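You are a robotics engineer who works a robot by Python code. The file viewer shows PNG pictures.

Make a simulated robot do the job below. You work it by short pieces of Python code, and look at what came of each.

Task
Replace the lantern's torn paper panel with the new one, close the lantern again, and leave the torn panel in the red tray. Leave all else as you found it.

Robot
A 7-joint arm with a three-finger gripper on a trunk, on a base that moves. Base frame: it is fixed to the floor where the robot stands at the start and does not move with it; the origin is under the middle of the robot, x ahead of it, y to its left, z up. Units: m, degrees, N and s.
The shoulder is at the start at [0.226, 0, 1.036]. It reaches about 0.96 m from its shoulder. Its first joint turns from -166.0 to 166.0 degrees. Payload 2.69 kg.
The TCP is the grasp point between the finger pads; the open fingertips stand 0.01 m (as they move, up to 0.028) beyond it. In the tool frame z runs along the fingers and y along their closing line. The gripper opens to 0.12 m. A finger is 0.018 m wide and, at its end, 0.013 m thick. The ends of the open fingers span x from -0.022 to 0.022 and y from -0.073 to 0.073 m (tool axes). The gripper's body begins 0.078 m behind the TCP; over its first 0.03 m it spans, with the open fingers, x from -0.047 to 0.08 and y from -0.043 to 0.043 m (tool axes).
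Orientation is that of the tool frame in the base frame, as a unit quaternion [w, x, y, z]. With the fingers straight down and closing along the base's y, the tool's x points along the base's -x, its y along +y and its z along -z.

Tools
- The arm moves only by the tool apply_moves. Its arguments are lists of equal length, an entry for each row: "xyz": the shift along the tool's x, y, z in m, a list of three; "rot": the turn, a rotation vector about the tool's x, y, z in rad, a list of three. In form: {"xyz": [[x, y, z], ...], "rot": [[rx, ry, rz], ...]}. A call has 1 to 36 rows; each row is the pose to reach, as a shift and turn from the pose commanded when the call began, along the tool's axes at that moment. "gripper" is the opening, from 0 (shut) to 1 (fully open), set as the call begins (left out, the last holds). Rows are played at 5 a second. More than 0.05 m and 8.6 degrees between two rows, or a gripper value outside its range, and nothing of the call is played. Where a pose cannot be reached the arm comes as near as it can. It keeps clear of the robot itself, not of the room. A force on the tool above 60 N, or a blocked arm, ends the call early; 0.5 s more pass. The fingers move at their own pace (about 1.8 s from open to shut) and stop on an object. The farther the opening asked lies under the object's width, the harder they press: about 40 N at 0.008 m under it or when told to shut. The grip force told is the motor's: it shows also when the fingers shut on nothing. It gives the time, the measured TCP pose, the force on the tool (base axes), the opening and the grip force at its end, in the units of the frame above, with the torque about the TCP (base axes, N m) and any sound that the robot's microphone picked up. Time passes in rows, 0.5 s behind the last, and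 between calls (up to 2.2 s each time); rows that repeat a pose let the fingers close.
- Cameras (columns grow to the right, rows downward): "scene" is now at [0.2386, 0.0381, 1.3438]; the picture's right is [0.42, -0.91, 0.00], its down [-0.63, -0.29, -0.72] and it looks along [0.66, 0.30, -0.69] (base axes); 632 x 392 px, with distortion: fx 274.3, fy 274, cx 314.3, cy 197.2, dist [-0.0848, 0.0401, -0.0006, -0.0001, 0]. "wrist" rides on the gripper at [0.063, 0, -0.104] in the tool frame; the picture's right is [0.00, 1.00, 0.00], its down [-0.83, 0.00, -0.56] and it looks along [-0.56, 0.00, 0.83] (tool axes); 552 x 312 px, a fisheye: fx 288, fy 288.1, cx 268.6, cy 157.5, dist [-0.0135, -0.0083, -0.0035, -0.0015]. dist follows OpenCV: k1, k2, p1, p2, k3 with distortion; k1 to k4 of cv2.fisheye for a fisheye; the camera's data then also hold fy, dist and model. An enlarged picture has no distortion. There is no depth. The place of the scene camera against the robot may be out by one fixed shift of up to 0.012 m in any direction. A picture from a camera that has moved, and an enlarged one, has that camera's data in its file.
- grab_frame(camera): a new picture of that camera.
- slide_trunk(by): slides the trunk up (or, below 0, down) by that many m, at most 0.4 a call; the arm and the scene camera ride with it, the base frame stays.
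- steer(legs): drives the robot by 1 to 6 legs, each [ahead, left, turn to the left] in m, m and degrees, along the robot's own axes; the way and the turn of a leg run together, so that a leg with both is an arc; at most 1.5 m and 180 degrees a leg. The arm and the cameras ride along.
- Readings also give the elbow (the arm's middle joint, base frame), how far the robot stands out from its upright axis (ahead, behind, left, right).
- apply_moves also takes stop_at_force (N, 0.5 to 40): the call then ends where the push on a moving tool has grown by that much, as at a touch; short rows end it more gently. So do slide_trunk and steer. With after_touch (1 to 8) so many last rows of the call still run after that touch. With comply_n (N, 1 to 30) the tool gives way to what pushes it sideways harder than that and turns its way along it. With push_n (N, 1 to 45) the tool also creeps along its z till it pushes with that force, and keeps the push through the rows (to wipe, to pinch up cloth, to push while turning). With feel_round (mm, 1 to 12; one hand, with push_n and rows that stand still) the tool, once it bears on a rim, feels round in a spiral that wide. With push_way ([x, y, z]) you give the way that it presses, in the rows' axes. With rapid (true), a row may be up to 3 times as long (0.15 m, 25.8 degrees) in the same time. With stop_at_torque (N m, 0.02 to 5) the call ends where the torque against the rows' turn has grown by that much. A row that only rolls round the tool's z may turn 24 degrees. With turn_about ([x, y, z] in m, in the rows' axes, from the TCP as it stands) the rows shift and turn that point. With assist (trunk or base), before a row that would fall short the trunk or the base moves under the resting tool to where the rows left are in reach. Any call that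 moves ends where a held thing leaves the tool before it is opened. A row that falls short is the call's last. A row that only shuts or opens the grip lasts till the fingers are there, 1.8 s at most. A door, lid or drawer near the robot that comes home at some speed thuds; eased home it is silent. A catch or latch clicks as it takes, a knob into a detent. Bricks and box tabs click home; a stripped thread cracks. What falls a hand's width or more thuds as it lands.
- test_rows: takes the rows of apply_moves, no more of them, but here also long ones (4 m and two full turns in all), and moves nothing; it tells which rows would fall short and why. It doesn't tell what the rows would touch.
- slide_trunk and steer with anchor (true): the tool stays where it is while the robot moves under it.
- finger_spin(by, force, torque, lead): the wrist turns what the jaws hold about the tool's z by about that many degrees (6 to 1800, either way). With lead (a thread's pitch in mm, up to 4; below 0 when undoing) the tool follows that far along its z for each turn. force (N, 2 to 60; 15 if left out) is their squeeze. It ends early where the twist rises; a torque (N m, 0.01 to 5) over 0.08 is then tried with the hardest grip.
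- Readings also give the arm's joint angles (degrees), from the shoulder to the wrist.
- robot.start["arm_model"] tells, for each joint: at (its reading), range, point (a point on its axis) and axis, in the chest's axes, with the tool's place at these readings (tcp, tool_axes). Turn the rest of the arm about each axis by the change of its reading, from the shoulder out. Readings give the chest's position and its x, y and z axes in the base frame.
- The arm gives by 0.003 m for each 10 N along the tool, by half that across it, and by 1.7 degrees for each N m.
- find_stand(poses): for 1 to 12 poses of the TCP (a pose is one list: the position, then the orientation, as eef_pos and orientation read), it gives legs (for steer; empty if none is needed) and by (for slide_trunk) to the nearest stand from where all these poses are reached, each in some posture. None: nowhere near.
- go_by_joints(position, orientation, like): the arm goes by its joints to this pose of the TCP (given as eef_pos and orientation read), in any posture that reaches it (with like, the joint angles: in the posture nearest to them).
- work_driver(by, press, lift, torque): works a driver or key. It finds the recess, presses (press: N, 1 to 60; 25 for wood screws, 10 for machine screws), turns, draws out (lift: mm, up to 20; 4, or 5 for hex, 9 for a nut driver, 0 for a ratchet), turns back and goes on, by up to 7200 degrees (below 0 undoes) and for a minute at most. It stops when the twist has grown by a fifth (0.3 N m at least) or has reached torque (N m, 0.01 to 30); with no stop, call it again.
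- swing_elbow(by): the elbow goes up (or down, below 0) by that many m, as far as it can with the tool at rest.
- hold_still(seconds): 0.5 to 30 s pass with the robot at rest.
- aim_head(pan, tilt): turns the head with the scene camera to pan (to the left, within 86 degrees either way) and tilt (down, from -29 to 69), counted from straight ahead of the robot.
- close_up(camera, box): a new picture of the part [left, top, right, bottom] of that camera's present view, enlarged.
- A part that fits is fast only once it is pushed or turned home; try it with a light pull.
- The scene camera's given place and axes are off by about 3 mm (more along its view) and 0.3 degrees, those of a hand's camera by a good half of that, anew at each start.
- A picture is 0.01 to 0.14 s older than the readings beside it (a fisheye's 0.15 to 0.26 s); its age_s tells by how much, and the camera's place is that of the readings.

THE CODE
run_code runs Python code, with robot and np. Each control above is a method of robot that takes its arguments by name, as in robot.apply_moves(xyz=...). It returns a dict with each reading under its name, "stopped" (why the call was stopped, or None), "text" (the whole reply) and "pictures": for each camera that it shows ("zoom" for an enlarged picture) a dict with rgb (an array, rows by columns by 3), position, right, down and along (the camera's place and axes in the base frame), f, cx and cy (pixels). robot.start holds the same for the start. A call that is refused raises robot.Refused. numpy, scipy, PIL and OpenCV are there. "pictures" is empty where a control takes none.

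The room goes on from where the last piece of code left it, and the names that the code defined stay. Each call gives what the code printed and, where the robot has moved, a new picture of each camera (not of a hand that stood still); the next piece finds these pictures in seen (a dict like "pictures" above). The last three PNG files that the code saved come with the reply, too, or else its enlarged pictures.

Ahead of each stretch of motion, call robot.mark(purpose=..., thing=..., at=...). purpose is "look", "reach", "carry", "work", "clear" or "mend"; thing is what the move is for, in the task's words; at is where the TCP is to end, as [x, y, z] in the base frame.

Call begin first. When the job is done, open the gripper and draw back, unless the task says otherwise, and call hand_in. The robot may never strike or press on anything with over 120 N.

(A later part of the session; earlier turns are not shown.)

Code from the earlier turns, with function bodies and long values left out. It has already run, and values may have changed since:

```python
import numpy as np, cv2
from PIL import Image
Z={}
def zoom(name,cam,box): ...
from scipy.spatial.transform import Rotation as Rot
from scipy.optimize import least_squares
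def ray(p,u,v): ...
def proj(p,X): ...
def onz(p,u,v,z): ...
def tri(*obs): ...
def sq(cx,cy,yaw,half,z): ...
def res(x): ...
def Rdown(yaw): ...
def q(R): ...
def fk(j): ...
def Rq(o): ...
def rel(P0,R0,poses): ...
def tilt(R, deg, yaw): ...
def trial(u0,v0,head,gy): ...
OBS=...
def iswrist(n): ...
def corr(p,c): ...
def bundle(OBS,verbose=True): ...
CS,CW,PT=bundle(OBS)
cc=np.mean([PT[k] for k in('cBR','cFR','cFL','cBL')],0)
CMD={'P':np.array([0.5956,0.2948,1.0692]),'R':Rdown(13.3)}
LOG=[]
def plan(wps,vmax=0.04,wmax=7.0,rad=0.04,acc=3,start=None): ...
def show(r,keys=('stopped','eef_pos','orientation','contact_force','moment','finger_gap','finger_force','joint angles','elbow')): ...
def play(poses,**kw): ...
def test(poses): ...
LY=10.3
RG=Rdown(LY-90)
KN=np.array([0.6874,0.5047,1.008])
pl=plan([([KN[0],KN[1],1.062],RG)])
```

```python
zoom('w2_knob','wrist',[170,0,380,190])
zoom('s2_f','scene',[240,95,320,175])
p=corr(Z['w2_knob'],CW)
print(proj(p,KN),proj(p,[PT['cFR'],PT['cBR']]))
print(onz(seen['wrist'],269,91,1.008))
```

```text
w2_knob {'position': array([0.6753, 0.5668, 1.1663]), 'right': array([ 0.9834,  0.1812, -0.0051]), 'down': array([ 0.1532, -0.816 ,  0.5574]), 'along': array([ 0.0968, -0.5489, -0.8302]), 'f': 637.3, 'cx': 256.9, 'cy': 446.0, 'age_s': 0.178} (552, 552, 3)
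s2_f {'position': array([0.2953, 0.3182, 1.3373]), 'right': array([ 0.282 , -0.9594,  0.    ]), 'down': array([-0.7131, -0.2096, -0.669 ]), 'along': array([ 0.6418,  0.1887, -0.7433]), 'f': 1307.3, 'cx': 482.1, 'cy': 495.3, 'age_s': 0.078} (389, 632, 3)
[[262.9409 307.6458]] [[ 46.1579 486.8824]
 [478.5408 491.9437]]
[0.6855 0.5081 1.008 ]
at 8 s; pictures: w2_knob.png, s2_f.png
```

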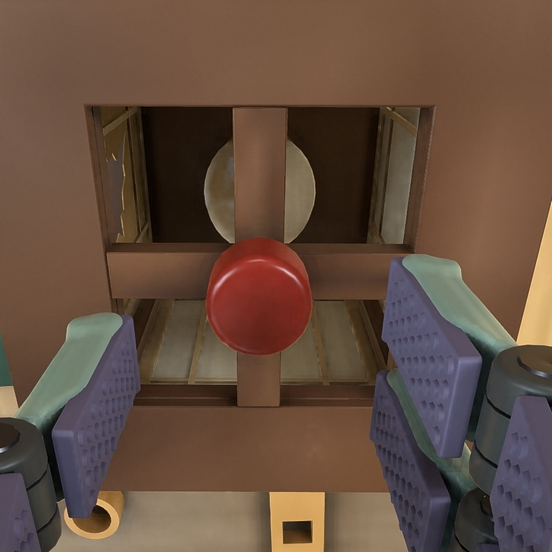

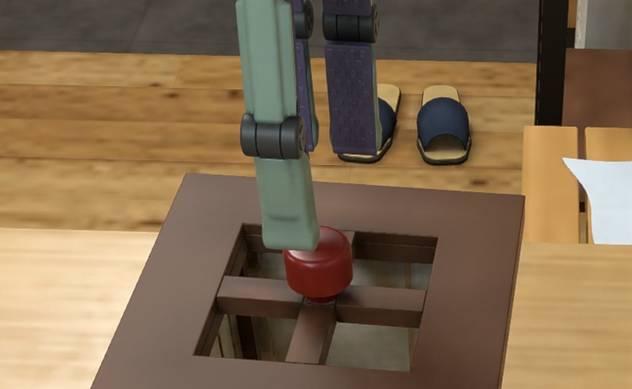

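```python
PK=np.array([0.6874,0.5055,1.013])
r=play(plan([(PK,RG)],vmax=0.02,acc=2))
r=play([(PK,RG)],gripper=0.18)
```

```text
time_s: 9.3
eef_pos: [0.6871, 0.5061, 1.0131]
orientation: [0.0, 0.642, 0.767, -0.002]
contact_force: [0.6, 0.0, 0.0]
moment: [0.03, 0.02, 0.02]
finger_gap: 0.054
finger_force: 0.1
joint angles: [44.5, 112.4, -75.0, 103.6, -64.3, 98.4, -23.0]
elbow: [0.5767, 0.1674, 1.1812]
joints allow a turn about the tool's z of: [200.0, -150.0]
trunk travel left (down, up): [-0.613, 0.0]
robot x, y, heading: [0.0572, 0.2579, 13.2]
stands out: [0.717, 0.306, 0.306, 0.306]
chest position: [0.1835, 0.2868, 1.0367]
chest axes: [[0.9732, 0.2298, 0.0001], [-0.2298, 0.9732, 0.0], [0.0, 0.0, 1.0]]
head pan, tilt: [3.1, 48.0]
cmd [0.6874 0.5055 1.013 ] meas-cmd mm [-0.3  0.6  0.1] deg [-0.18  0.15 -0.16]
time_s: 10.5
eef_pos: [0.687, 0.506, 1.0131]
orientation: [-0.001, 0.641, 0.768, -0.002]
contact_force: [-0.2, -0.3, -0.5]
mean force: [-0.22, -0.17, -0.14]
moment: [0.0, -0.01, -0.01]
finger_gap: 0.0274
finger_force: 22.6
joint angles: [44.5, 112.4, -75.0, 103.6, -64.2, 98.4, -23.0]
elbow: [0.5767, 0.1674, 1.1812]
joints allow a turn about the tool's z of: [200.0, -150.0]
trunk travel left (down, up): [-0.613, 0.0]
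robot x, y, heading: [0.0572, 0.2579, 13.2]
stands out: [0.717, 0.306, 0.306, 0.306]
chest position: [0.1836, 0.2868, 1.0367]
chest axes: [[0.9732, 0.2298, 0.0], [-0.2298, 0.9732, 0.0], [0.0, 0.0, 1.0]]
head pan, tilt: [3.1, 48.0]
cmd [0.6874 0.5055 1.013 ] meas-cmd mm [-0.4  0.5  0.1] deg [-0.1   0.23  0.  ]
at 11 s; pictures: scene, wrist
```

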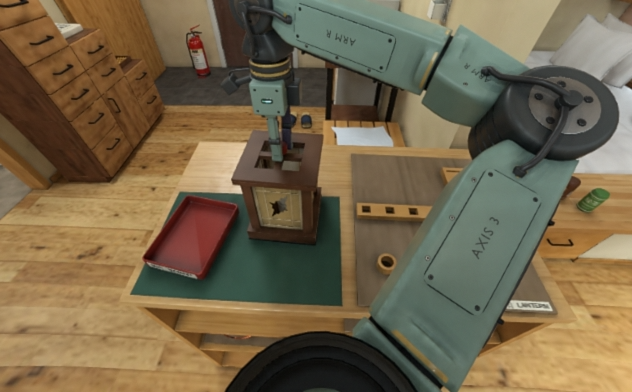

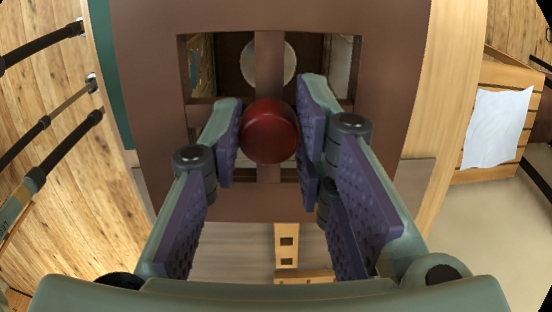

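```python
Wcap0=seen['wrist']; Image.fromarray(Wcap0['rgb']).save('wcap0_full.png')
zoom('w3_cap','wrist',[100,0,440,230])
zoom('s3_lant','scene',[215,125,345,250])
robot.mark(purpose='carry',thing="lantern's top",at=[0.675,0.103,0.835])
r=play(plan([(PK+[0,0,0.04],RG)],vmax=0.005,acc=1),stop_at_force=14,gripper=0.15)
zoom('s4_lant','scene',[215,105,345,250])
```

```text
w3_cap {'position': array([0.6774, 0.5685, 1.1165]), 'right': array([ 0.9834,  0.1814, -0.0061]), 'down': array([ 0.154 , -0.8164,  0.5566]), 'along': array([ 0.0961, -0.5482, -0.8308]), 'f': 353.8, 'cx': 272.7, 'cy': 351.5, 'age_s': 0.188} (552, 552, 3)
s3_lant {'position': array([0.2953, 0.3182, 1.3373]), 'right': array([ 0.282 , -0.9594,  0.    ]), 'down': array([-0.7132, -0.2097, -0.6689]), 'along': array([ 0.6418,  0.1887, -0.7433]), 'f': 841.0, 'cx': 423.2, 'cy': 224.9, 'age_s': 0.088} (389, 632, 3)
time_s: 13.0
eef_pos: [0.6881, 0.5046, 1.0517]
orientation: [0.0, 0.641, 0.768, -0.001]
contact_force: [0.7, -0.2, -2.4]
moment: [0.01, 0.0, -0.02]
finger_gap: 0.0274
finger_force: 38.7
joint angles: [44.1, 115.0, -72.1, 99.8, -61.6, 101.8, -24.3]
elbow: [0.5729, 0.1721, 1.1964]
joints allow a turn about the tool's z of: [200.0, -150.0]
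trunk travel left (down, up): [-0.613, 0.0]
robot x, y, heading: [0.0572, 0.2579, 13.2]
stands out: [0.717, 0.306, 0.306, 0.306]
chest position: [0.1837, 0.2868, 1.0366]
chest axes: [[0.9732, 0.2298, -0.0002], [-0.2298, 0.9732, 0.0], [0.0001, 0.0001, 1.0]]
head pan, tilt: [3.1, 48.0]
cmd [0.6874 0.5055 1.053 ] meas-cmd mm [ 0.7 -0.9 -1.3] deg [-0.09  0.07  0.  ]
s4_lant {'position': array([0.2955, 0.3183, 1.3373]), 'right': array([ 0.282 , -0.9594,  0.    ]), 'down': array([-0.7133, -0.2097, -0.6688]), 'along': array([ 0.6416,  0.1886, -0.7435]), 'f': 723.5, 'cx': 408.5, 'cy': 247.8, 'age_s': 0.082} (389, 632, 3)
at 13 s; pictures: scene, wrist, w3_cap.png, s3_lant.png, s4_lant.png
```

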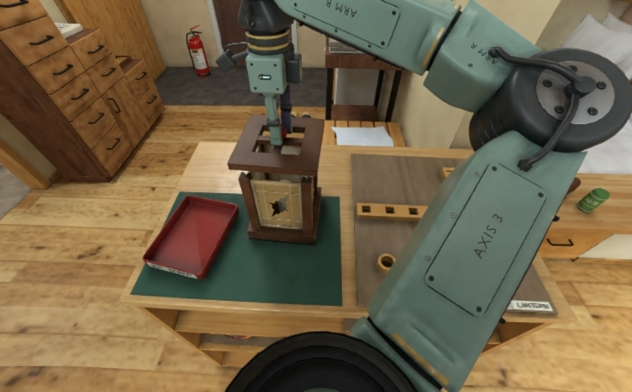

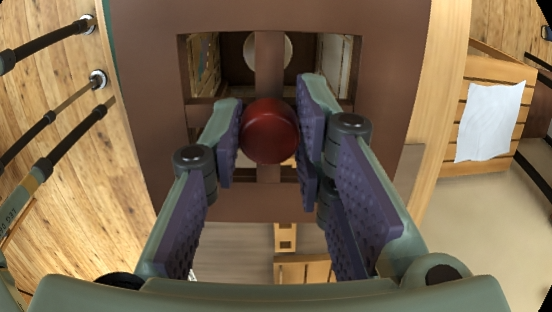

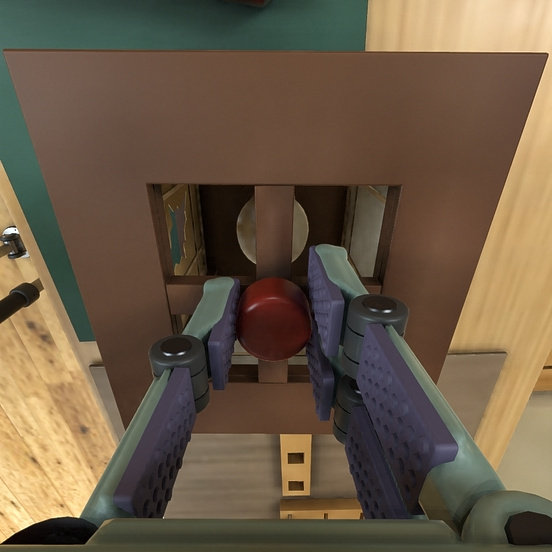

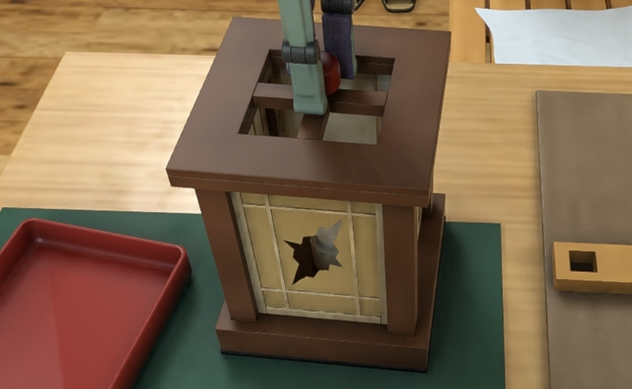

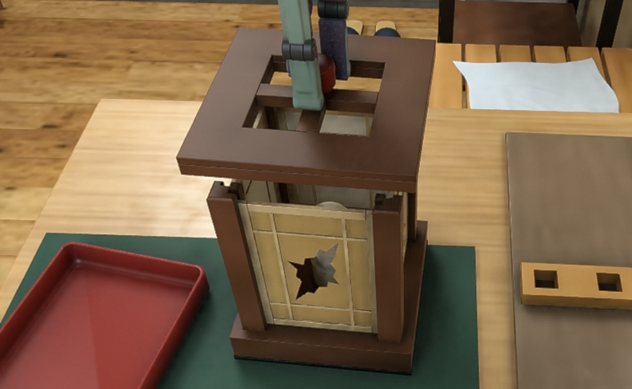

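```python
zoom('s4_gap','scene',[228,145,328,207])
for nm,uv in dict(a=(345,157),).items(): pass
print(robot.test_rows(**dict(zip(('xyz','rot'),rel(CMD['P'],CMD['R'],[([0.675,0.103,1.0],RG),([0.675,0.103,0.83],RG)]))))['text'])
```

```text
s4_gap {'position': array([0.2955, 0.3183, 1.3373]), 'right': array([ 0.282 , -0.9594,  0.    ]), 'down': array([-0.7133, -0.2097, -0.6688]), 'along': array([ 0.6416,  0.1886, -0.7435]), 'f': 1703.6, 'cx': 544.0, 'cy': 327.6, 'age_s': 0.082} (389, 632, 3)
every row is in reach
at 13 s; pictures: scene, wrist, s4_gap.png
```

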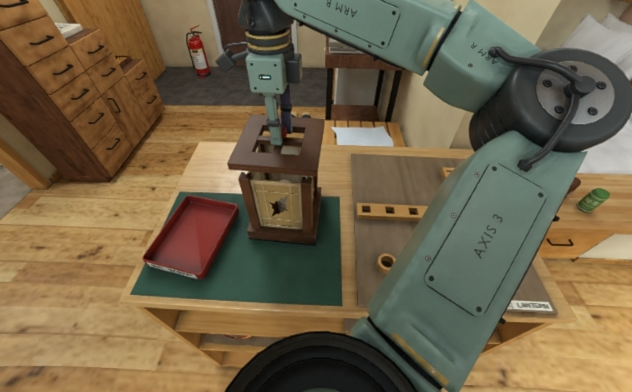

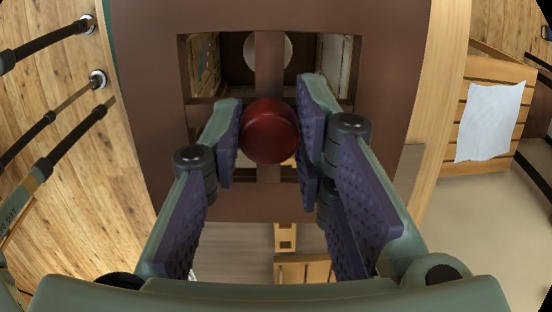

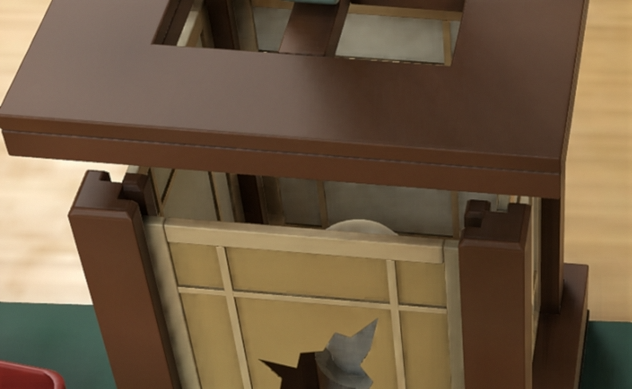

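```python
PC=np.array([0.656,0.116,0.836])
robot.mark(purpose='carry',thing="lantern's top",at=list(PC))
pl=plan([([0.675,0.31,1.06],RG),([PC[0],PC[1],0.96],RG),([PC[0],PC[1],0.852],RG)],rad=0.07)
test(pl)
r=play(pl)
zoom('w5','wrist',[60,0,490,260])
```

```text
16 every row is in reach
time_s: 16.6
eef_pos: [0.6548, 0.116, 0.8509]
orientation: [0.0, 0.641, 0.768, -0.002]
contact_force: [-0.4, 0.5, -1.8]
moment: [0.04, -0.02, 0.03]
finger_gap: 0.0274
finger_force: 39.1
joint angles: [100.5, 94.2, -84.8, 119.3, -83.7, 92.6, -67.9]
elbow: [0.3326, -0.0456, 1.0675]
joints allow a turn about the tool's z of: [240.0, -100.0]
trunk travel left (down, up): [-0.613, 0.0]
robot x, y, heading: [0.0572, 0.2579, 13.2]
stands out: [0.593, 0.306, 0.306, 0.423]
chest position: [0.1837, 0.2868, 1.037]
chest axes: [[0.9732, 0.2298, -0.0002], [-0.2298, 0.9732, 0.0], [0.0002, 0.0, 1.0]]
head pan, tilt: [3.1, 48.0]
cmd [0.656 0.116 0.852] meas-cmd mm [-1.2  0.  -1.1] deg [-0.18  0.15  0.  ]
w5 {'position': array([0.6445, 0.1779, 0.9552]), 'right': array([ 0.9827,  0.185 , -0.0023]), 'down': array([ 0.155 , -0.8163,  0.5566]), 'along': array([ 0.1011, -0.5473, -0.8308]), 'f': 246.1, 'cx': 261.4, 'cy': 318.9, 'age_s': 0.174} (552, 552, 3)
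at 17 s; pictures: scene, wrist, w5.png
```

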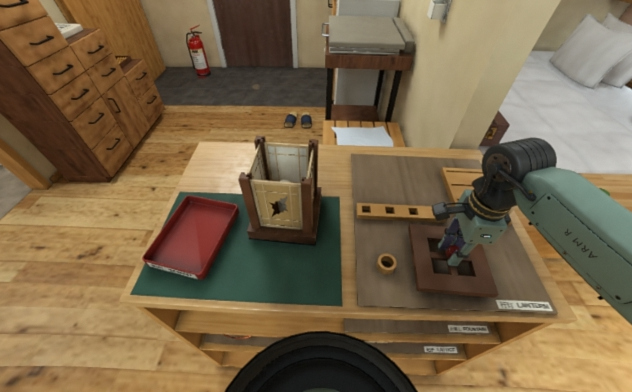

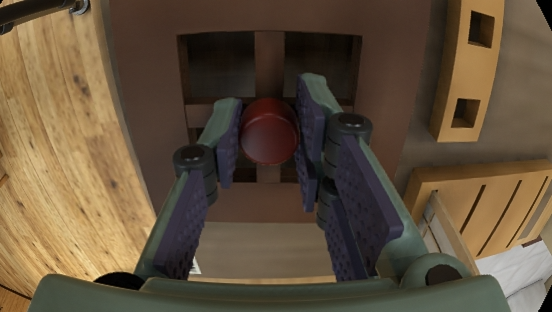

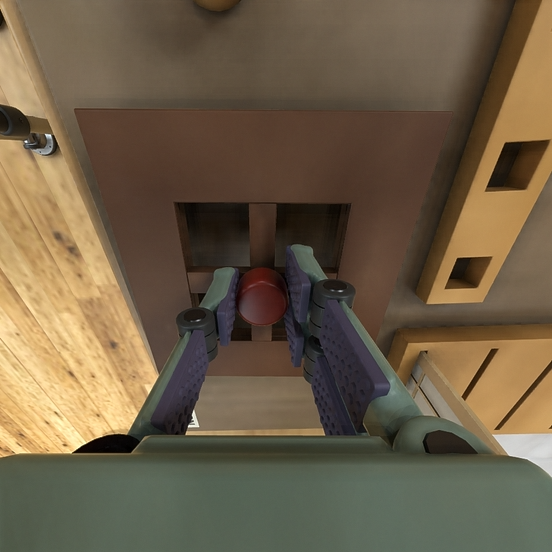

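```python
r=play(plan([([PC[0],PC[1],0.828],RG)],vmax=0.003,acc=1),stop_at_force=3)
zoom('s6_top','scene',[230,132,330,194])
zoom('s6_front','scene',[230,165,335,248])
zoom('w6','wrist',[100,0,440,230])
```

```text
time_s: 18.9
eef_pos: [0.6562, 0.1148, 0.8348]
orientation: [0.0, 0.641, 0.768, -0.001]
contact_force: [0.1, -0.5, -2.4]
moment: [-0.03, 0.01, -0.01]
finger_gap: 0.0274
finger_force: 39.4
joint angles: [100.5, 93.2, -86.7, 119.5, -85.5, 91.4, -67.8]
elbow: [0.3343, -0.0463, 1.0585]
joints allow a turn about the tool's z of: [240.0, -100.0]
trunk travel left (down, up): [-0.614, -0.001]
robot x, y, heading: [0.0572, 0.2579, 13.2]
stands out: [0.593, 0.306, 0.306, 0.422]
chest position: [0.1836, 0.2868, 1.0369]
chest axes: [[0.9732, 0.2298, 0.0], [-0.2298, 0.9732, 0.0], [0.0, 0.0, 1.0]]
head pan, tilt: [3.1, 48.0]
stopped in row 9: the force on the tool changed by as much as was asked; the commanded pose now lies on the row's line, as far along as the tool got
cmd [0.6562 0.1148 0.8348] meas-cmd mm [0. 0. 0.] deg [0. 0. 0.]
s6_top {'position': array([0.2954, 0.3182, 1.3375]), 'right': array([ 0.282 , -0.9594,  0.    ]), 'down': array([-0.7132, -0.2097, -0.6689]), 'along': array([ 0.6417,  0.1887, -0.7433]), 'f': 1701.3, 'cx': 531.4, 'cy': 409.3, 'age_s': 0.068} (389, 632, 3)
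s6_front {'position': array([0.2954, 0.3182, 1.3375]), 'right': array([ 0.282 , -0.9594,  0.    ]), 'down': array([-0.7132, -0.2097, -0.6689]), 'along': array([ 0.6417,  0.1887, -0.7433]), 'f': 1273.0, 'cx': 465.4, 'cy': 150.7, 'age_s': 0.068} (389, 632, 3)
w6 {'position': array([0.6433, 0.1778, 0.9386]), 'right': array([ 0.9831,  0.1832, -0.0026]), 'down': array([ 0.1538, -0.8175,  0.5551]), 'along': array([ 0.0995, -0.5461, -0.8318]), 'f': 353.8, 'cx': 272.7, 'cy': 351.5, 'age_s': 0.202} (552, 552, 3)
at 19 s; pictures: scene, wrist, s6_top.png, s6_front.png, w6.png
```

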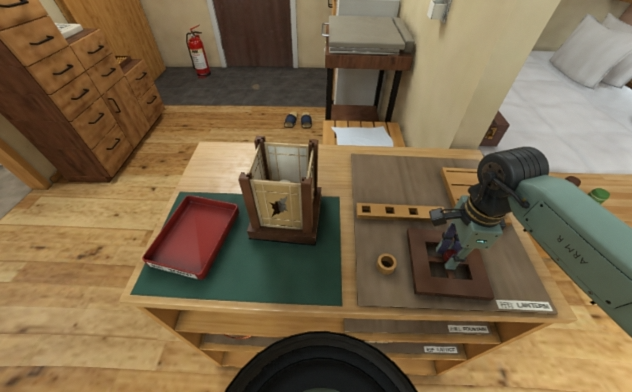

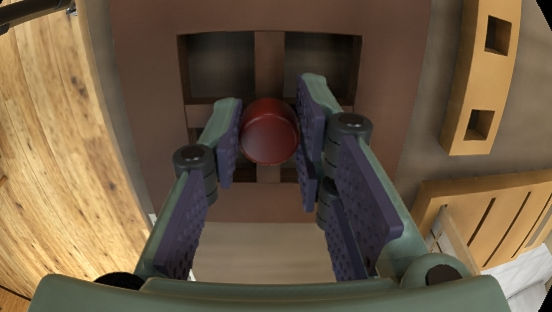

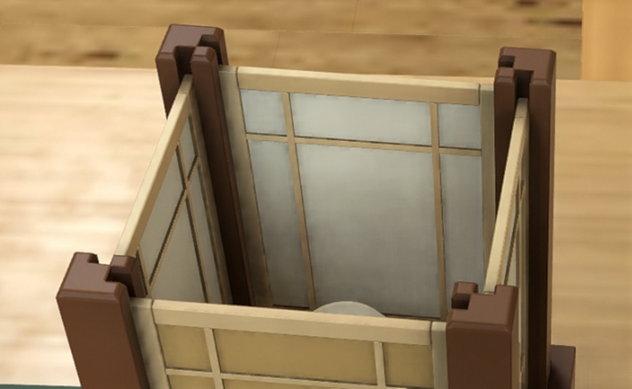

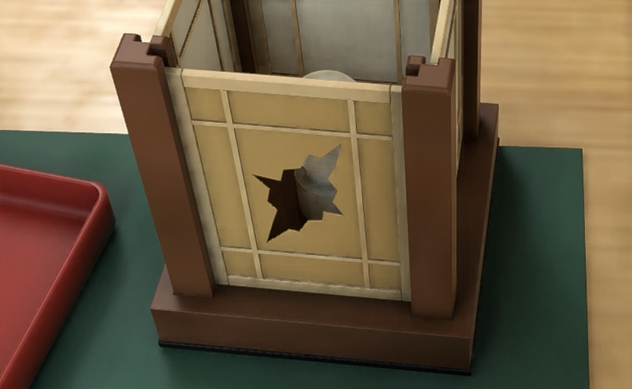

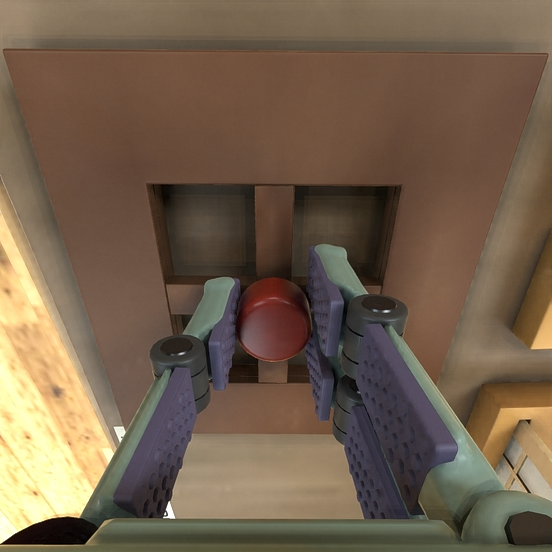

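```python
CMD['P']=np.array([PC[0],PC[1],0.8355]);CMD['R']=RG; PCAP=CMD['P'].copy()
p=corr(Z['s6_top'],CS)
def res(x):
    C=sq(x[0],x[1],x[2],x[3],x[4]); r=[]
    for n,uv in dict(FL=(56,296),FR=(516,328),BR=(557,49),BL=(169,23)).items(): r+=list(proj(p,C[n])[0]-uv)
    return r+[(x[0]-0.6874)/0.0003,(x[1]-0.5047)/0.0003]
s=least_squares(res,[0.6874,0.5047,0.18,0.07,0.975]);print(s.x,np.degrees(s.x[2]),np.round(s.fun,1))
eu=np.array([np.cos(np.radians(LY)),np.sin(np.radians(LY)),0]);ev=np.array([-eu[1],eu[0],0]);ez=np.array([0,0,1.]);LC=np.array([0.6874,0.5047,0])
def onplane(p,u,v,P,n):
    o,d=ray(p,u,v); return o+d*((P-o)@n)/(d@n)
def L(X): return np.array([(X-LC)@eu,(X-LC)@ev,X[2]])
zt=s.x[4]
for uv in [(447,322),(448,312),(453,296),(455,282),(477,284),(496,284),(517,287),(124,300),(117,283),(108,268),(75,252),(98,254),(113,256),(137,258)]:
    print(uv,L(onz(p,*uv,zt)))
for uv in [(153,306),(432,327),(153,300),(432,320),(156,324),(431,345)]:
    print('front',uv,L(onplane(p,*uv,LC-0.0625*eu,eu)))
for uv in [(238,72),(480,91)]:
    print('back',uv,L(onplane(p,*uv,LC+0.0575*eu,eu)))
p2=corr(Z['s6_front'],CS)
for uv in [(228,287),(401,301)]:
    print('front bottom',uv,L(onplane(p2,*uv,LC-0.0625*eu,eu)))
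```

```text
[0.6875 0.5044 0.1878 0.0702 0.9759] 10.757901975540127 [ 0.8 -0.4 -1.   1.4  0.  -1.3 -1.   0.2  0.4 -0.9]
(447, 322) [-0.0687 -0.0504  0.9759]
(448, 312) [-0.0645 -0.0501  0.9759]
(453, 296) [-0.0575 -0.0506  0.9759]
(455, 282) [-0.0513 -0.0504  0.9759]
(477, 284) [-0.0514 -0.0572  0.9759]
(496, 284) [-0.0508 -0.063   0.9759]
(517, 287) [-0.0514 -0.0696  0.9759]
(124, 300) [-0.0703  0.0486  0.9759]
(117, 283) [-0.0632  0.0527  0.9759]
(108, 268) [-0.057   0.0573  0.9759]
(75, 252) [-0.0511  0.0695  0.9759]
(98, 254) [-0.0512  0.0621  0.9759]
(113, 256) [-0.0516  0.0572  0.9759]
(137, 258) [-0.0516  0.0495  0.9759]
front (153, 306) [-0.0625  0.0432  0.9663]
front (432, 327) [-0.0625 -0.0445  0.9669]
front (153, 300) [-0.0625  0.0428  0.969 ]
front (432, 320) [-0.0625 -0.0446  0.9699]
front (156, 324) [-0.0625  0.0436  0.9583]
front (431, 345) [-0.0625 -0.0439  0.9588]
back (238, 72) [0.0575 0.0434 0.9659]
back (480, 91) [ 0.0575 -0.0439  0.9649]
front bottom (228, 287) [-0.0625  0.0448  0.8146]
front bottom (401, 301) [-0.0625 -0.0434  0.8161]
at 19 s; pictures: none, as the robot has not moved
```

```python
PP=LC-0.06*eu
robot.mark(purpose='clear',thing="lantern's top",at=[PC[0],PC[1],0.90])
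r=play([(CMD['P'],RG)],gripper=0.35)
robot.mark(purpose='reach',thing="torn paper panel",at=[PP[0],PP[1],0.976])
pl=plan([([PC[0],PC[1],0.93],RG),([0.64,0.30,1.045],RG),([PP[0],PP[1],1.03],RG)],rad=[0.05,0.08])
test(pl)
r=play(pl)
zoom('w7','wrist',[190,0,350,170])
```

```text
time_s: 19.7
eef_pos: [0.6563, 0.1147, 0.8348]
orientation: [0.0, 0.641, 0.768, -0.001]
contact_force: [-0.2, -0.4, -0.7]
mean force: [-0.19, -0.3, -0.13]
moment: [-0.02, 0.01, 0.02]
finger_gap: 0.0424
finger_force: 0.1
joint angles: [100.5, 93.2, -86.7, 119.5, -85.6, 91.4, -67.8]
elbow: [0.3343, -0.0463, 1.0585]
joints allow a turn about the tool's z of: [240.0, -100.0]
trunk travel left (down, up): [-0.614, -0.001]
robot x, y, heading: [0.0572, 0.2579, 13.2]
stands out: [0.593, 0.306, 0.306, 0.422]
chest position: [0.1836, 0.2868, 1.037]
chest axes: [[0.9732, 0.2298, 0.0], [-0.2298, 0.9732, 0.0], [0.0, 0.0, 1.0]]
head pan, tilt: [3.1, 48.0]
cmd [0.656  0.116  0.8355] meas-cmd mm [ 0.3 -1.3 -0.7] deg [-0.09  0.07  0.  ]
16 every row is in reach
time_s: 23.3
eef_pos: [0.6281, 0.4918, 1.0317]
orientation: [0.0, 0.641, 0.768, -0.002]
contact_force: [0.6, -0.2, -0.5]
moment: [0.02, -0.02, 0.0]
finger_gap: 0.0424
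finger_force: 0.1
joint angles: [50.1, 115.1, -69.2, 113.2, -58.5, 97.6, -17.1]
elbow: [0.5568, 0.1445, 1.2]
joints allow a turn about the tool's z of: [190.0, -160.0]
trunk travel left (down, up): [-0.614, -0.001]
robot x, y, heading: [0.0571, 0.2579, 13.2]
stands out: [0.654, 0.306, 0.306, 0.306]
chest position: [0.1828, 0.2863, 1.0365]
chest axes: [[0.9732, 0.2298, 0.0], [-0.2298, 0.9732, -0.0001], [-0.0001, 0.0001, 1.0]]
head pan, tilt: [3.1, 48.0]
cmd [0.6284 0.494  1.03  ] meas-cmd mm [-0.3 -2.2  1.7] deg [-0.18  0.15  0.  ]
w7 {'position': array([0.6174, 0.5549, 1.1348]), 'right': array([ 0.983 ,  0.1831, -0.0039]), 'down': array([ 0.1541, -0.8156,  0.5578]), 'along': array([ 0.0989, -0.5489, -0.8301]), 'f': 813.6, 'cx': 270.9, 'cy': 515.3, 'age_s': 0.191} (552, 552, 3)
at 23 s; pictures: scene, wrist, w7.png
```

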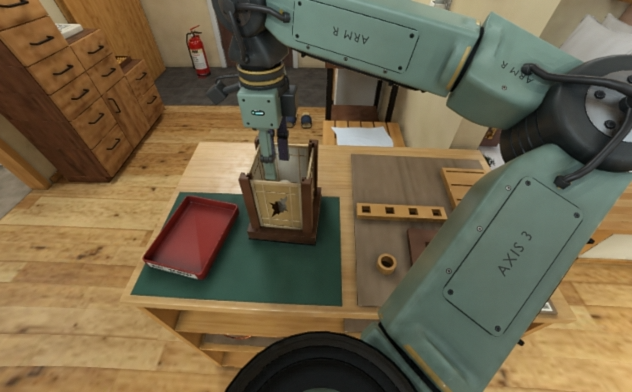

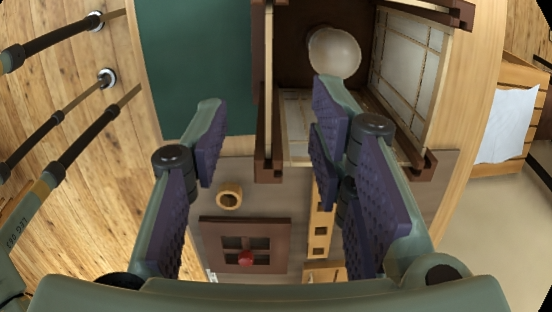

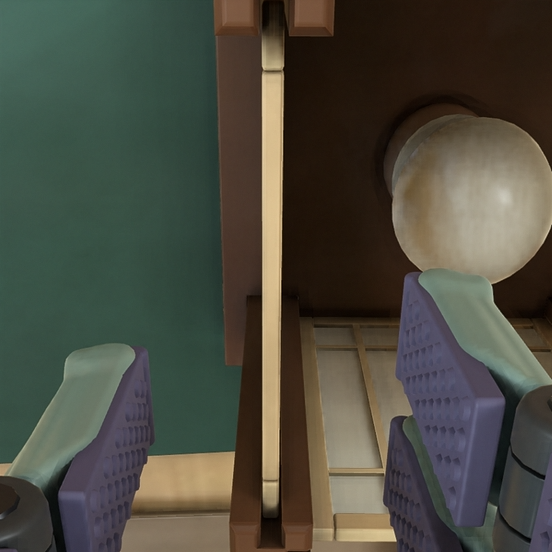

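```python
W7=seen['wrist']
zoom('w7n','wrist',[240,0,300,50])
zoom('w7f','wrist',[240,140,300,195])
def toolcam(p):
    g=dict(p); a=np.array([-0.5562,0,0.8311]); g['position']=np.array([0.063,0,-0.104]); g['right']=np.array([0,1.,0]); g['along']=a; g['down']=np.array([-0.8311,0,-0.5562]); return g
```

```text
w7n {'position': array([0.6174, 0.5549, 1.1348]), 'right': array([ 0.983 ,  0.1831, -0.0039]), 'down': array([ 0.1541, -0.8156,  0.5578]), 'along': array([ 0.0989, -0.5489, -0.8301]), 'f': 2059.2, 'cx': 264.4, 'cy': 1313.7, 'age_s': 0.191} (552, 552, 3)
w7f {'position': array([0.6174, 0.5549, 1.1348]), 'right': array([ 0.983 ,  0.1831, -0.0039]), 'down': array([ 0.1541, -0.8156,  0.5578]), 'along': array([ 0.0989, -0.5489, -0.8301]), 'f': 2059.2, 'cx': 265.8, 'cy': 203.0, 'age_s': 0.191} (552, 552, 3)
at 23 s; pictures: w7n.png, w7f.png
```

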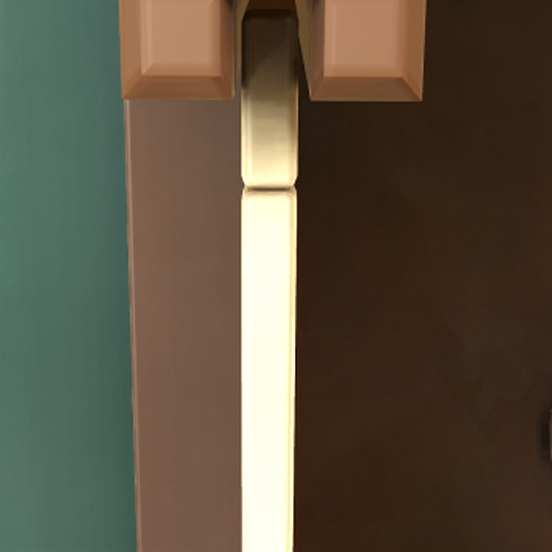

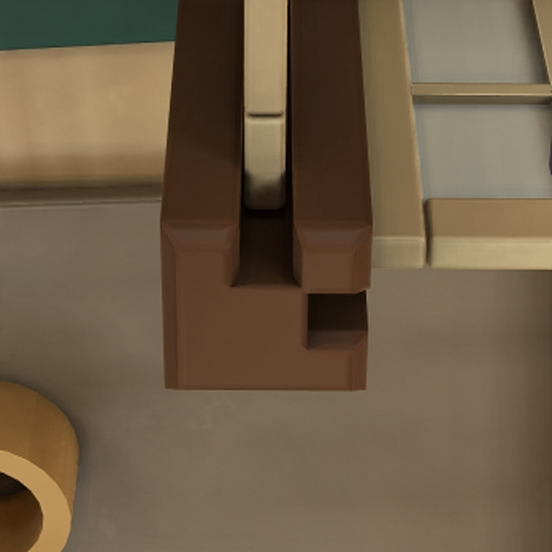

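```python
def tpt(p,u,v,depth):
    g=toolcam(p); return g['position']+depth*(g['along']+(u-g['cx'])/g['f']*g['right']+(v-g['cy'])/g['f']*g['down'])
def tz(p,u,v,z): return onz(toolcam(p),u,v,z)
n=tpt(Z['w7n'],273,100,0.02*2059.2/300); f=tpt(Z['w7f'],266.5,222,0.02*2059.2/211)
print(n,f,(n+f)/2,n-f)
for z in (0.054,0.055,0.056,0.057):
    n=tz(Z['w7n'],273,100,z); f=tz(Z['w7f'],266.5,222,z); print(z,n,f,(n+f)/2,n-f)
for z in (0.064,0.065,0.066):
    a=tz(Z['w7n'],270,12,z); b=tz(Z['w7f'],265,205,z); a2=tz(Z['w7n'],269,188,z); b2=tz(Z['w7f'],265,115,z); print(z,a,b,(a+b)/2,a-b,(a2+b2)/2,a2-b2)
print(RG.inv().apply(Z['w7n']['along']),RG.inv().apply(Z['w7n']['right']))
```

```text
[0.0539 0.0006 0.0551] [-0.0471  0.0001  0.0572] [0.0034 0.0003 0.0562] [ 0.101   0.0005 -0.0021]
0.054 [0.054  0.0006 0.054 ] [-0.0449  0.0001  0.054 ] [0.0045 0.0003 0.054 ] [0.0988 0.0005 0.    ]
0.055 [0.0539 0.0006 0.055 ] [-0.0455  0.0001  0.055 ] [0.0042 0.0003 0.055 ] [ 0.0994  0.0005 -0.    ]
0.056 [0.0538 0.0006 0.056 ] [-0.0462  0.0001  0.056 ] [0.0038 0.0003 0.056 ] [0.1001 0.0005 0.    ]
0.057 [0.0538 0.0006 0.057 ] [-0.0469  0.0001  0.057 ] [0.0034 0.0003 0.057 ] [0.1007 0.0005 0.    ]
0.064 [0.0586 0.0004 0.064 ] [-0.0497 -0.0001  0.064 ] [0.0045 0.0002 0.064 ] [0.1083 0.0005 0.    ] [0.0043 0.0001 0.064 ] [0.0872 0.0004 0.    ]
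0.065 [0.0586 0.0004 0.065 ] [-0.0503 -0.0001  0.065 ] [0.0041 0.0002 0.065 ] [0.1089 0.0005 0.    ] [0.004  0.0001 0.065 ] [0.0878 0.0004 0.    ]
0.066 [0.0586 0.0004 0.066 ] [-0.051  -0.0001  0.066 ] [0.0038 0.0002 0.066 ] [0.1096 0.0005 0.    ] [0.0036 0.0001 0.066 ] [0.0883 0.0004 0.    ]
[-0.5577 -0.0008  0.8301] [0.0044 0.9999 0.0039]
at 23 s; pictures: none, as the robot has not moved
```

```python
P7=CMD['P'].copy()
PS=P7+RG.apply([0.0038,0.0003,0.056]); print(PS)
robot.mark(purpose='reach',thing="torn paper panel",at=list(PS))
r=play(plan([(PS,RG)],vmax=0.02,acc=2),gripper=0.2)
zoom('w8','wrist',[190,0,350,260])
```

```text
[0.628  0.4978 0.974 ]
time_s: 24.6
eef_pos: [0.6272, 0.4982, 0.974]
orientation: [0.0, 0.641, 0.768, -0.002]
contact_force: [-0.4, -0.1, -0.3]
moment: [0.02, 0.01, -0.04]
finger_gap: 0.0243
finger_force: 0.0
joint angles: [49.2, 111.9, -74.9, 117.9, -63.5, 92.5, -14.8]
elbow: [0.5683, 0.1391, 1.1788]
joints allow a turn about the tool's z of: [190.0, -160.0]
trunk travel left (down, up): [-0.614, -0.001]
robot x, y, heading: [0.0571, 0.2579, 13.2]
stands out: [0.654, 0.306, 0.306, 0.306]
chest position: [0.1829, 0.2863, 1.0364]
chest axes: [[0.9732, 0.2298, 0.0], [-0.2298, 0.9732, 0.0], [0.0, 0.0, 1.0]]
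head pan, tilt: [3.1, 48.0]
cmd [0.628  0.4978 0.974 ] meas-cmd mm [-0.8  0.4  0. ] deg [-0.18  0.15  0.  ]
w8 {'position': array([0.6169, 0.5613, 1.0786]), 'right': array([ 0.983 ,  0.1833, -0.0049]), 'down': array([ 0.1546, -0.8141,  0.5597]), 'along': array([ 0.0986, -0.551 , -0.8287]), 'f': 542.4, 'cx': 272.5, 'cy': 343.5, 'age_s': 0.188} (552, 552, 3)
at 25 s; pictures: scene, wrist, w8.png
```

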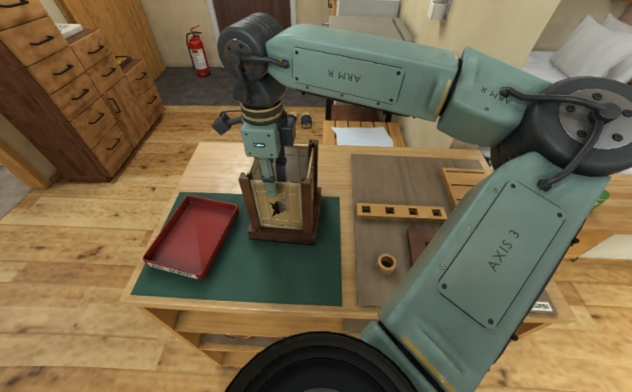

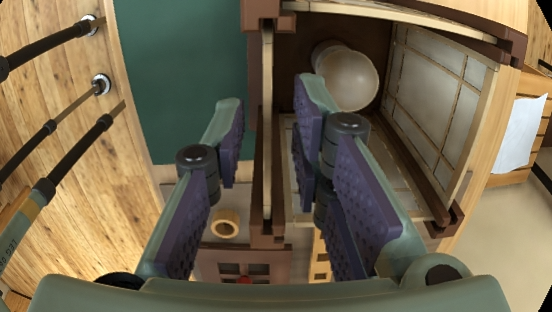

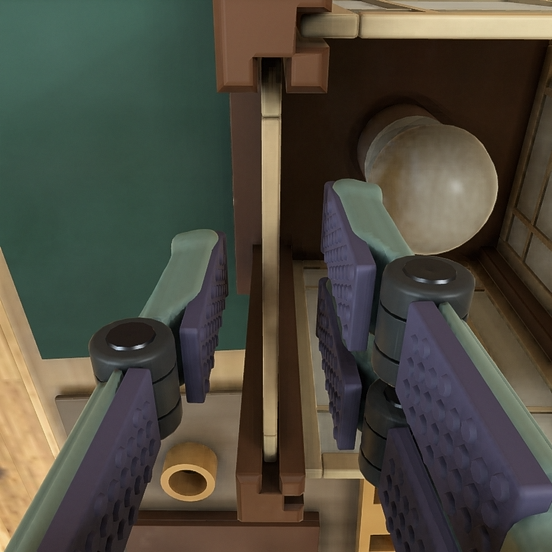

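```python
PS=PS+RG.apply([0,-0.0004,0])
r=play([(PS,RG)]*4,gripper=0.0)
W9=seen['wrist']
zoom('w9','wrist',[190,0,350,260])
```

```text
time_s: 26.4
eef_pos: [0.6266, 0.4978, 0.9743]
orientation: [0.0, 0.641, 0.768, -0.002]
contact_force: [-0.1, 0.1, 0.7]
mean force: [-0.33, 0.48, -0.03]
moment: [0.0, 0.01, -0.01]
finger_gap: 0.0039
finger_force: 37.7
joint angles: [49.2, 111.9, -74.9, 118.0, -63.6, 92.4, -14.8]
elbow: [0.5683, 0.1391, 1.1788]
joints allow a turn about the tool's z of: [190.0, -160.0]
trunk travel left (down, up): [-0.614, -0.001]
robot x, y, heading: [0.0572, 0.2579, 13.2]
stands out: [0.654, 0.306, 0.306, 0.306]
chest position: [0.1829, 0.2863, 1.0364]
chest axes: [[0.9732, 0.2298, 0.0], [-0.2298, 0.9732, 0.0], [0.0, 0.0, 1.0]]
head pan, tilt: [3.1, 48.0]
cmd [0.6276 0.4977 0.974 ] meas-cmd mm [-1.   0.1  0.3] deg [-0.18  0.15  0.  ]
w9 {'position': array([0.617 , 0.5611, 1.0781]), 'right': array([ 0.9828,  0.1848, -0.0032]), 'down': array([ 0.155 , -0.8147,  0.5588]), 'along': array([ 0.1007, -0.5496, -0.8293]), 'f': 542.4, 'cx': 272.5, 'cy': 343.5, 'age_s': 0.184} (552, 552, 3)
at 26 s; pictures: scene, wrist, w9.png
```

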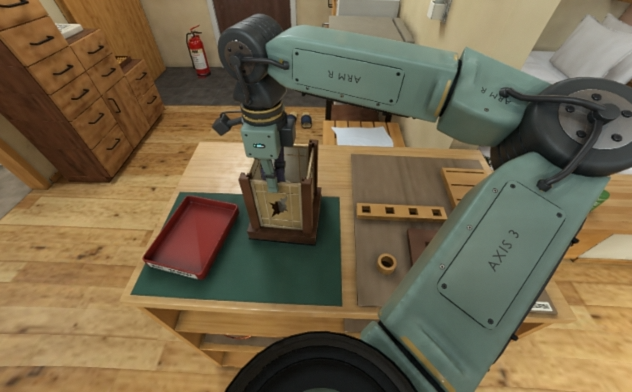

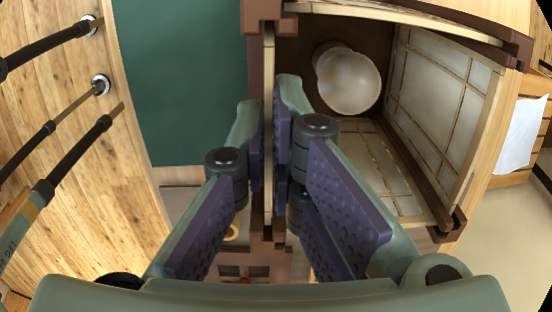

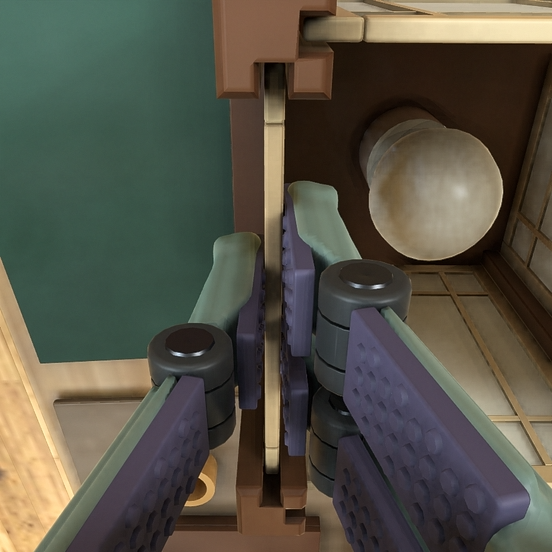

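```python
zoom('w9n','wrist',[235,5,305,65])
zoom('w9f','wrist',[235,200,305,260])
zoom('s9','scene',[230,160,335,248])
```

```text
w9n {'position': array([0.617 , 0.5611, 1.0781]), 'right': array([ 0.9828,  0.1848, -0.0032]), 'down': array([ 0.155 , -0.8147,  0.5588]), 'along': array([ 0.1007, -0.5496, -0.8293]), 'f': 2031.2, 'cx': 264.6, 'cy': 1215.5, 'age_s': 0.184} (552, 552, 3)
w9f {'position': array([0.617 , 0.5611, 1.0781]), 'right': array([ 0.9828,  0.1848, -0.0032]), 'down': array([ 0.155 , -0.8147,  0.5588]), 'along': array([ 0.1007, -0.5496, -0.8293]), 'f': 2059.2, 'cx': 265.3, 'cy': -263.4, 'age_s': 0.184} (552, 552, 3)
s9 {'position': array([0.2953, 0.3182, 1.3381]), 'right': array([ 0.282 , -0.9594,  0.    ]), 'down': array([-0.7132, -0.2097, -0.6689]), 'along': array([ 0.6417,  0.1887, -0.7434]), 'f': 1200.2, 'cx': 456.7, 'cy': 164.4, 'age_s': 0.083} (389, 632, 3)
at 26 s; pictures: w9n.png, w9f.png, s9.png
```

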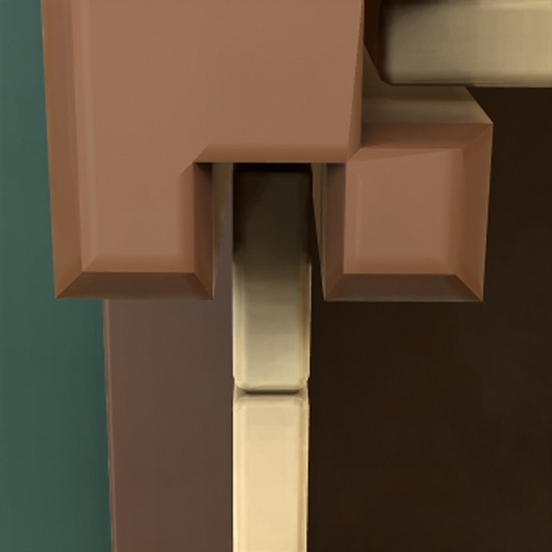

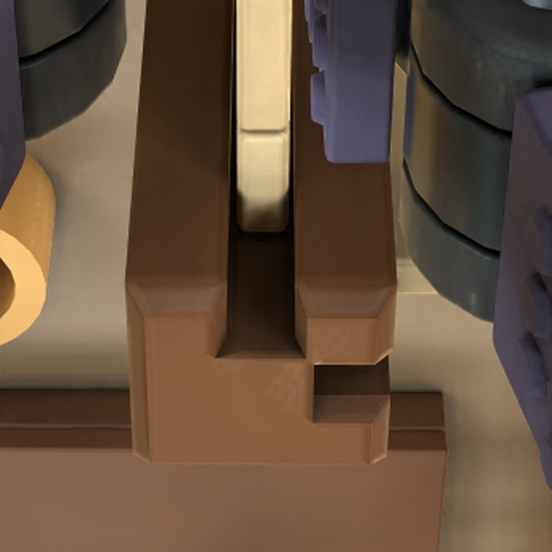

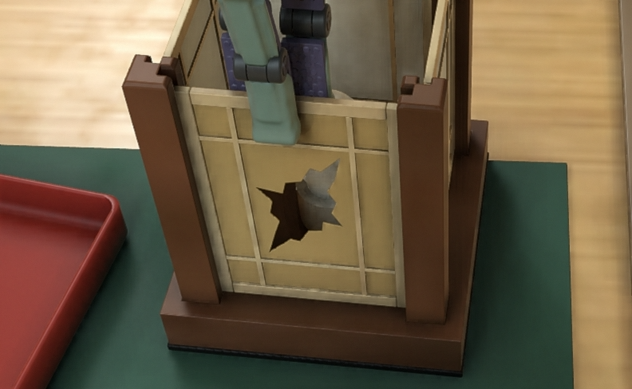

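```python
n=tpt(Z['w9n'],269,299,0.02*2031.2/428); f=tpt(Z['w9f'],261.5,282,0.02*2059.2/271)
print(n,f,(n+f)/2,n-f)
for z in (-0.001,0,0.001):
    n=tz(Z['w9n'],269,299,z); f=tz(Z['w9f'],261.5,282,z); print(z,(n+f)/2,n-f)
for z in (0.009,0.010,0.011):
    a2=tz(Z['w9n'],270,392,z); b2=tz(Z['w9f'],263,130,z); print(z,(a2+b2)/2,a2-b2)
robot.mark(purpose='work',thing="torn paper panel",at=list(PS+[0,0,0.172]))
pl=[(PS+[0,0,0.172*(i+1)/35],RG) for i in range(35)]
test(pl)
r=play(pl,stop_at_force=7)
zoom('w10','wrist',[200,0,340,200])
zoom('s10','scene',[215,60,345,200])
```

```text
[ 0.0458  0.0002 -0.0013] [-0.055  -0.0003 -0.0001] [-0.0046 -0.     -0.0007] [ 0.1008  0.0005 -0.0012]
-0.001 [-0.0041 -0.     -0.001 ] [ 0.0997  0.0005 -0.    ]
0 [-0.0047 -0.     -0.    ] [0.1007 0.0005 0.    ]
0.001 [-0.0054 -0.      0.001 ] [0.1016 0.0005 0.    ]
0.009 [-0.0045  0.0001  0.009 ] [0.088  0.0005 0.    ]
0.01 [-0.0051  0.0001  0.01  ] [0.0888 0.0005 0.    ]
0.011 [-0.0056  0.0001  0.011 ] [ 0.0896  0.0005 -0.    ]
35 every row is in reach
time_s: 34.1
eef_pos: [0.6269, 0.4979, 1.1467]
orientation: [0.0, 0.641, 0.768, -0.002]
contact_force: [-0.6, -0.3, -0.5]
moment: [0.0, -0.01, 0.0]
finger_gap: 0.0039
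finger_force: 37.9
joint angles: [45.2, 120.4, -60.0, 98.2, -52.9, 110.9, -18.5]
elbow: [0.5548, 0.1761, 1.2389]
joints allow a turn about the tool's z of: [190.0, -150.0]
trunk travel left (down, up): [-0.614, -0.001]
robot x, y, heading: [0.0572, 0.2579, 13.2]
stands out: [0.655, 0.306, 0.306, 0.306]
chest position: [0.1829, 0.2863, 1.0364]
chest axes: [[0.9732, 0.2298, 0.0], [-0.2298, 0.9732, 0.0], [0.0, 0.0, 1.0]]
head pan, tilt: [3.1, 48.0]
cmd [0.6276 0.4977 1.146 ] meas-cmd mm [-0.7  0.2  0.7] deg [-0.18  0.15  0.  ]
w10 {'position': array([0.616, 0.56 , 1.251]), 'right': array([ 0.9829,  0.1844, -0.0029]), 'down': array([ 0.1545, -0.8147,  0.559 ]), 'along': array([ 0.1007, -0.5498, -0.8292]), 'f': 707.1, 'cx': 271.6, 'cy': 444.3, 'age_s': 0.182} (552, 552, 3)
s10 {'position': array([0.2953, 0.3182, 1.3381]), 'right': array([ 0.282 , -0.9594,  0.    ]), 'down': array([-0.7131, -0.2096, -0.6689]), 'along': array([ 0.6418,  0.1887, -0.7433]), 'f': 741.9, 'cx': 411.6, 'cy': 381.5, 'age_s': 0.082} (389, 632, 3)
at 34 s; pictures: scene, wrist, w10.png, s10.png
```

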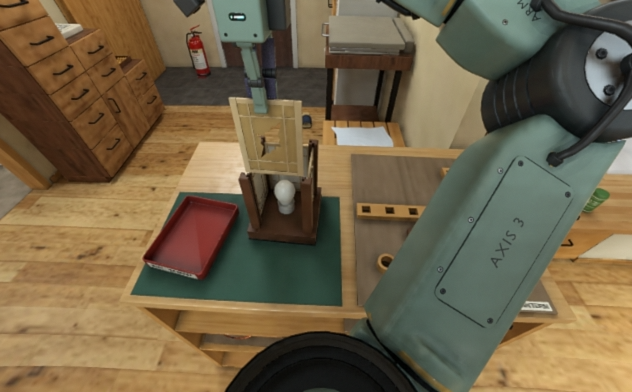

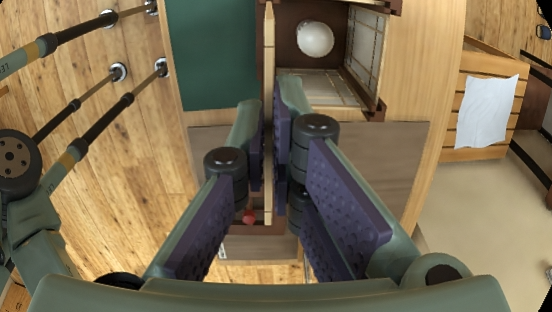

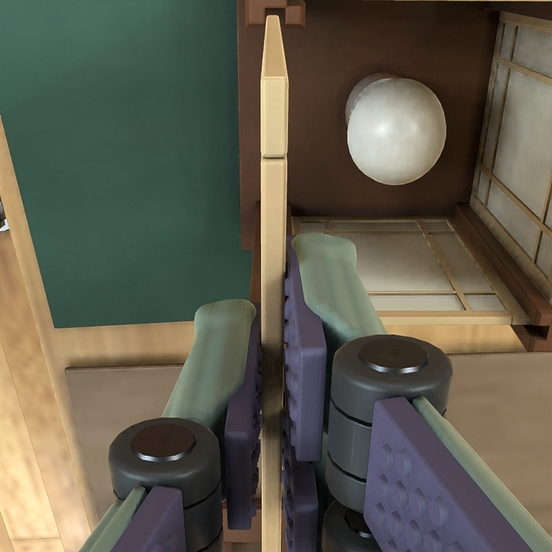

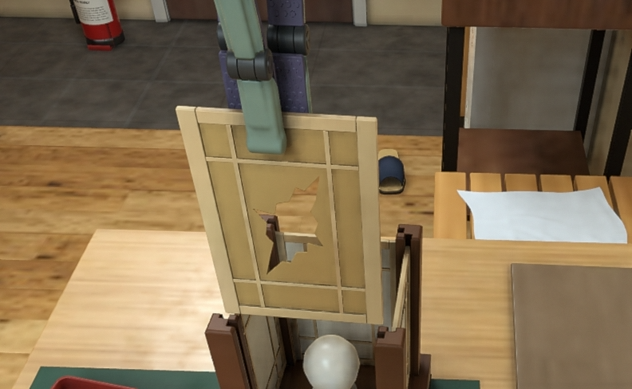

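```python
zoom('w10n','wrist',[245,0,295,45])
zoom('s10b','scene',[232,150,322,206])
a=corr(Z['tray1'],CS);b=corr(Z['s_tray'],CS)
for nm,u1,u2 in (('FL',(98,279),(73,257)),('FR',(350,341),(273,336)),('BL',(291,17),(329,61))):
    print(nm,*tri((a,*u1),(b,*u2)))
T={nm:onz(a,*uv,0.811) for nm,uv in dict(FL=(98,279),FR=(350,341),BR=(501,57),BL=(291,17)).items()}
print(T); TC=np.mean(list(T.values()),0);print(TC)
for x,y in(('FL','BL'),('FR','BR'),('FR','FL'),('BR','BL')):
    d=T[y]-T[x];print(np.linalg.norm(d),np.degrees(np.arctan2(d[1],d[0])))
print('floor',[onz(a,*uv,0.787) for uv in((308,55),(477,88))])
```

```text
w10n {'position': array([0.616, 0.56 , 1.251]), 'right': array([ 0.9829,  0.1844, -0.0029]), 'down': array([ 0.1545, -0.8147,  0.559 ]), 'along': array([ 0.1007, -0.5498, -0.8292]), 'f': 2059.2, 'cx': 264.4, 'cy': 1333.6, 'age_s': 0.182} (552, 552, 3)
s10b {'position': array([0.2953, 0.3182, 1.3381]), 'right': array([ 0.282 , -0.9594,  0.    ]), 'down': array([-0.7131, -0.2096, -0.6689]), 'along': array([ 0.6418,  0.1887, -0.7433]), 'f': 1887.5, 'cx': 575.1, 'cy': 328.0, 'age_s': 0.082} (389, 632, 3)
FL [0.4588 0.7631 0.8119] [0.0003, 0.0003]
FR [0.4669 0.615  0.808 ] [0.0009, 0.0009]
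BL [0.6554 0.775  0.8125] [0.0002, 0.0002]
{'FL': array([0.4594, 0.7639, 0.811 ]), 'FR': array([0.4668, 0.6132, 0.811 ]), 'BR': array([0.6651, 0.6273, 0.811 ]), 'BL': array([0.6567, 0.7764, 0.811 ])}
[0.562  0.6952 0.811 ]
0.19771242724933671 3.6126114285685973
0.19872589525688145 4.07021750918973
0.15085816527946708 92.82060868266717
0.14926049276235634 93.19875428365584
floor [array([0.6467, 0.7661, 0.787 ]), array([0.6535, 0.6442, 0.787 ])]
at 34 s; pictures: w10n.png, s10b.png
```

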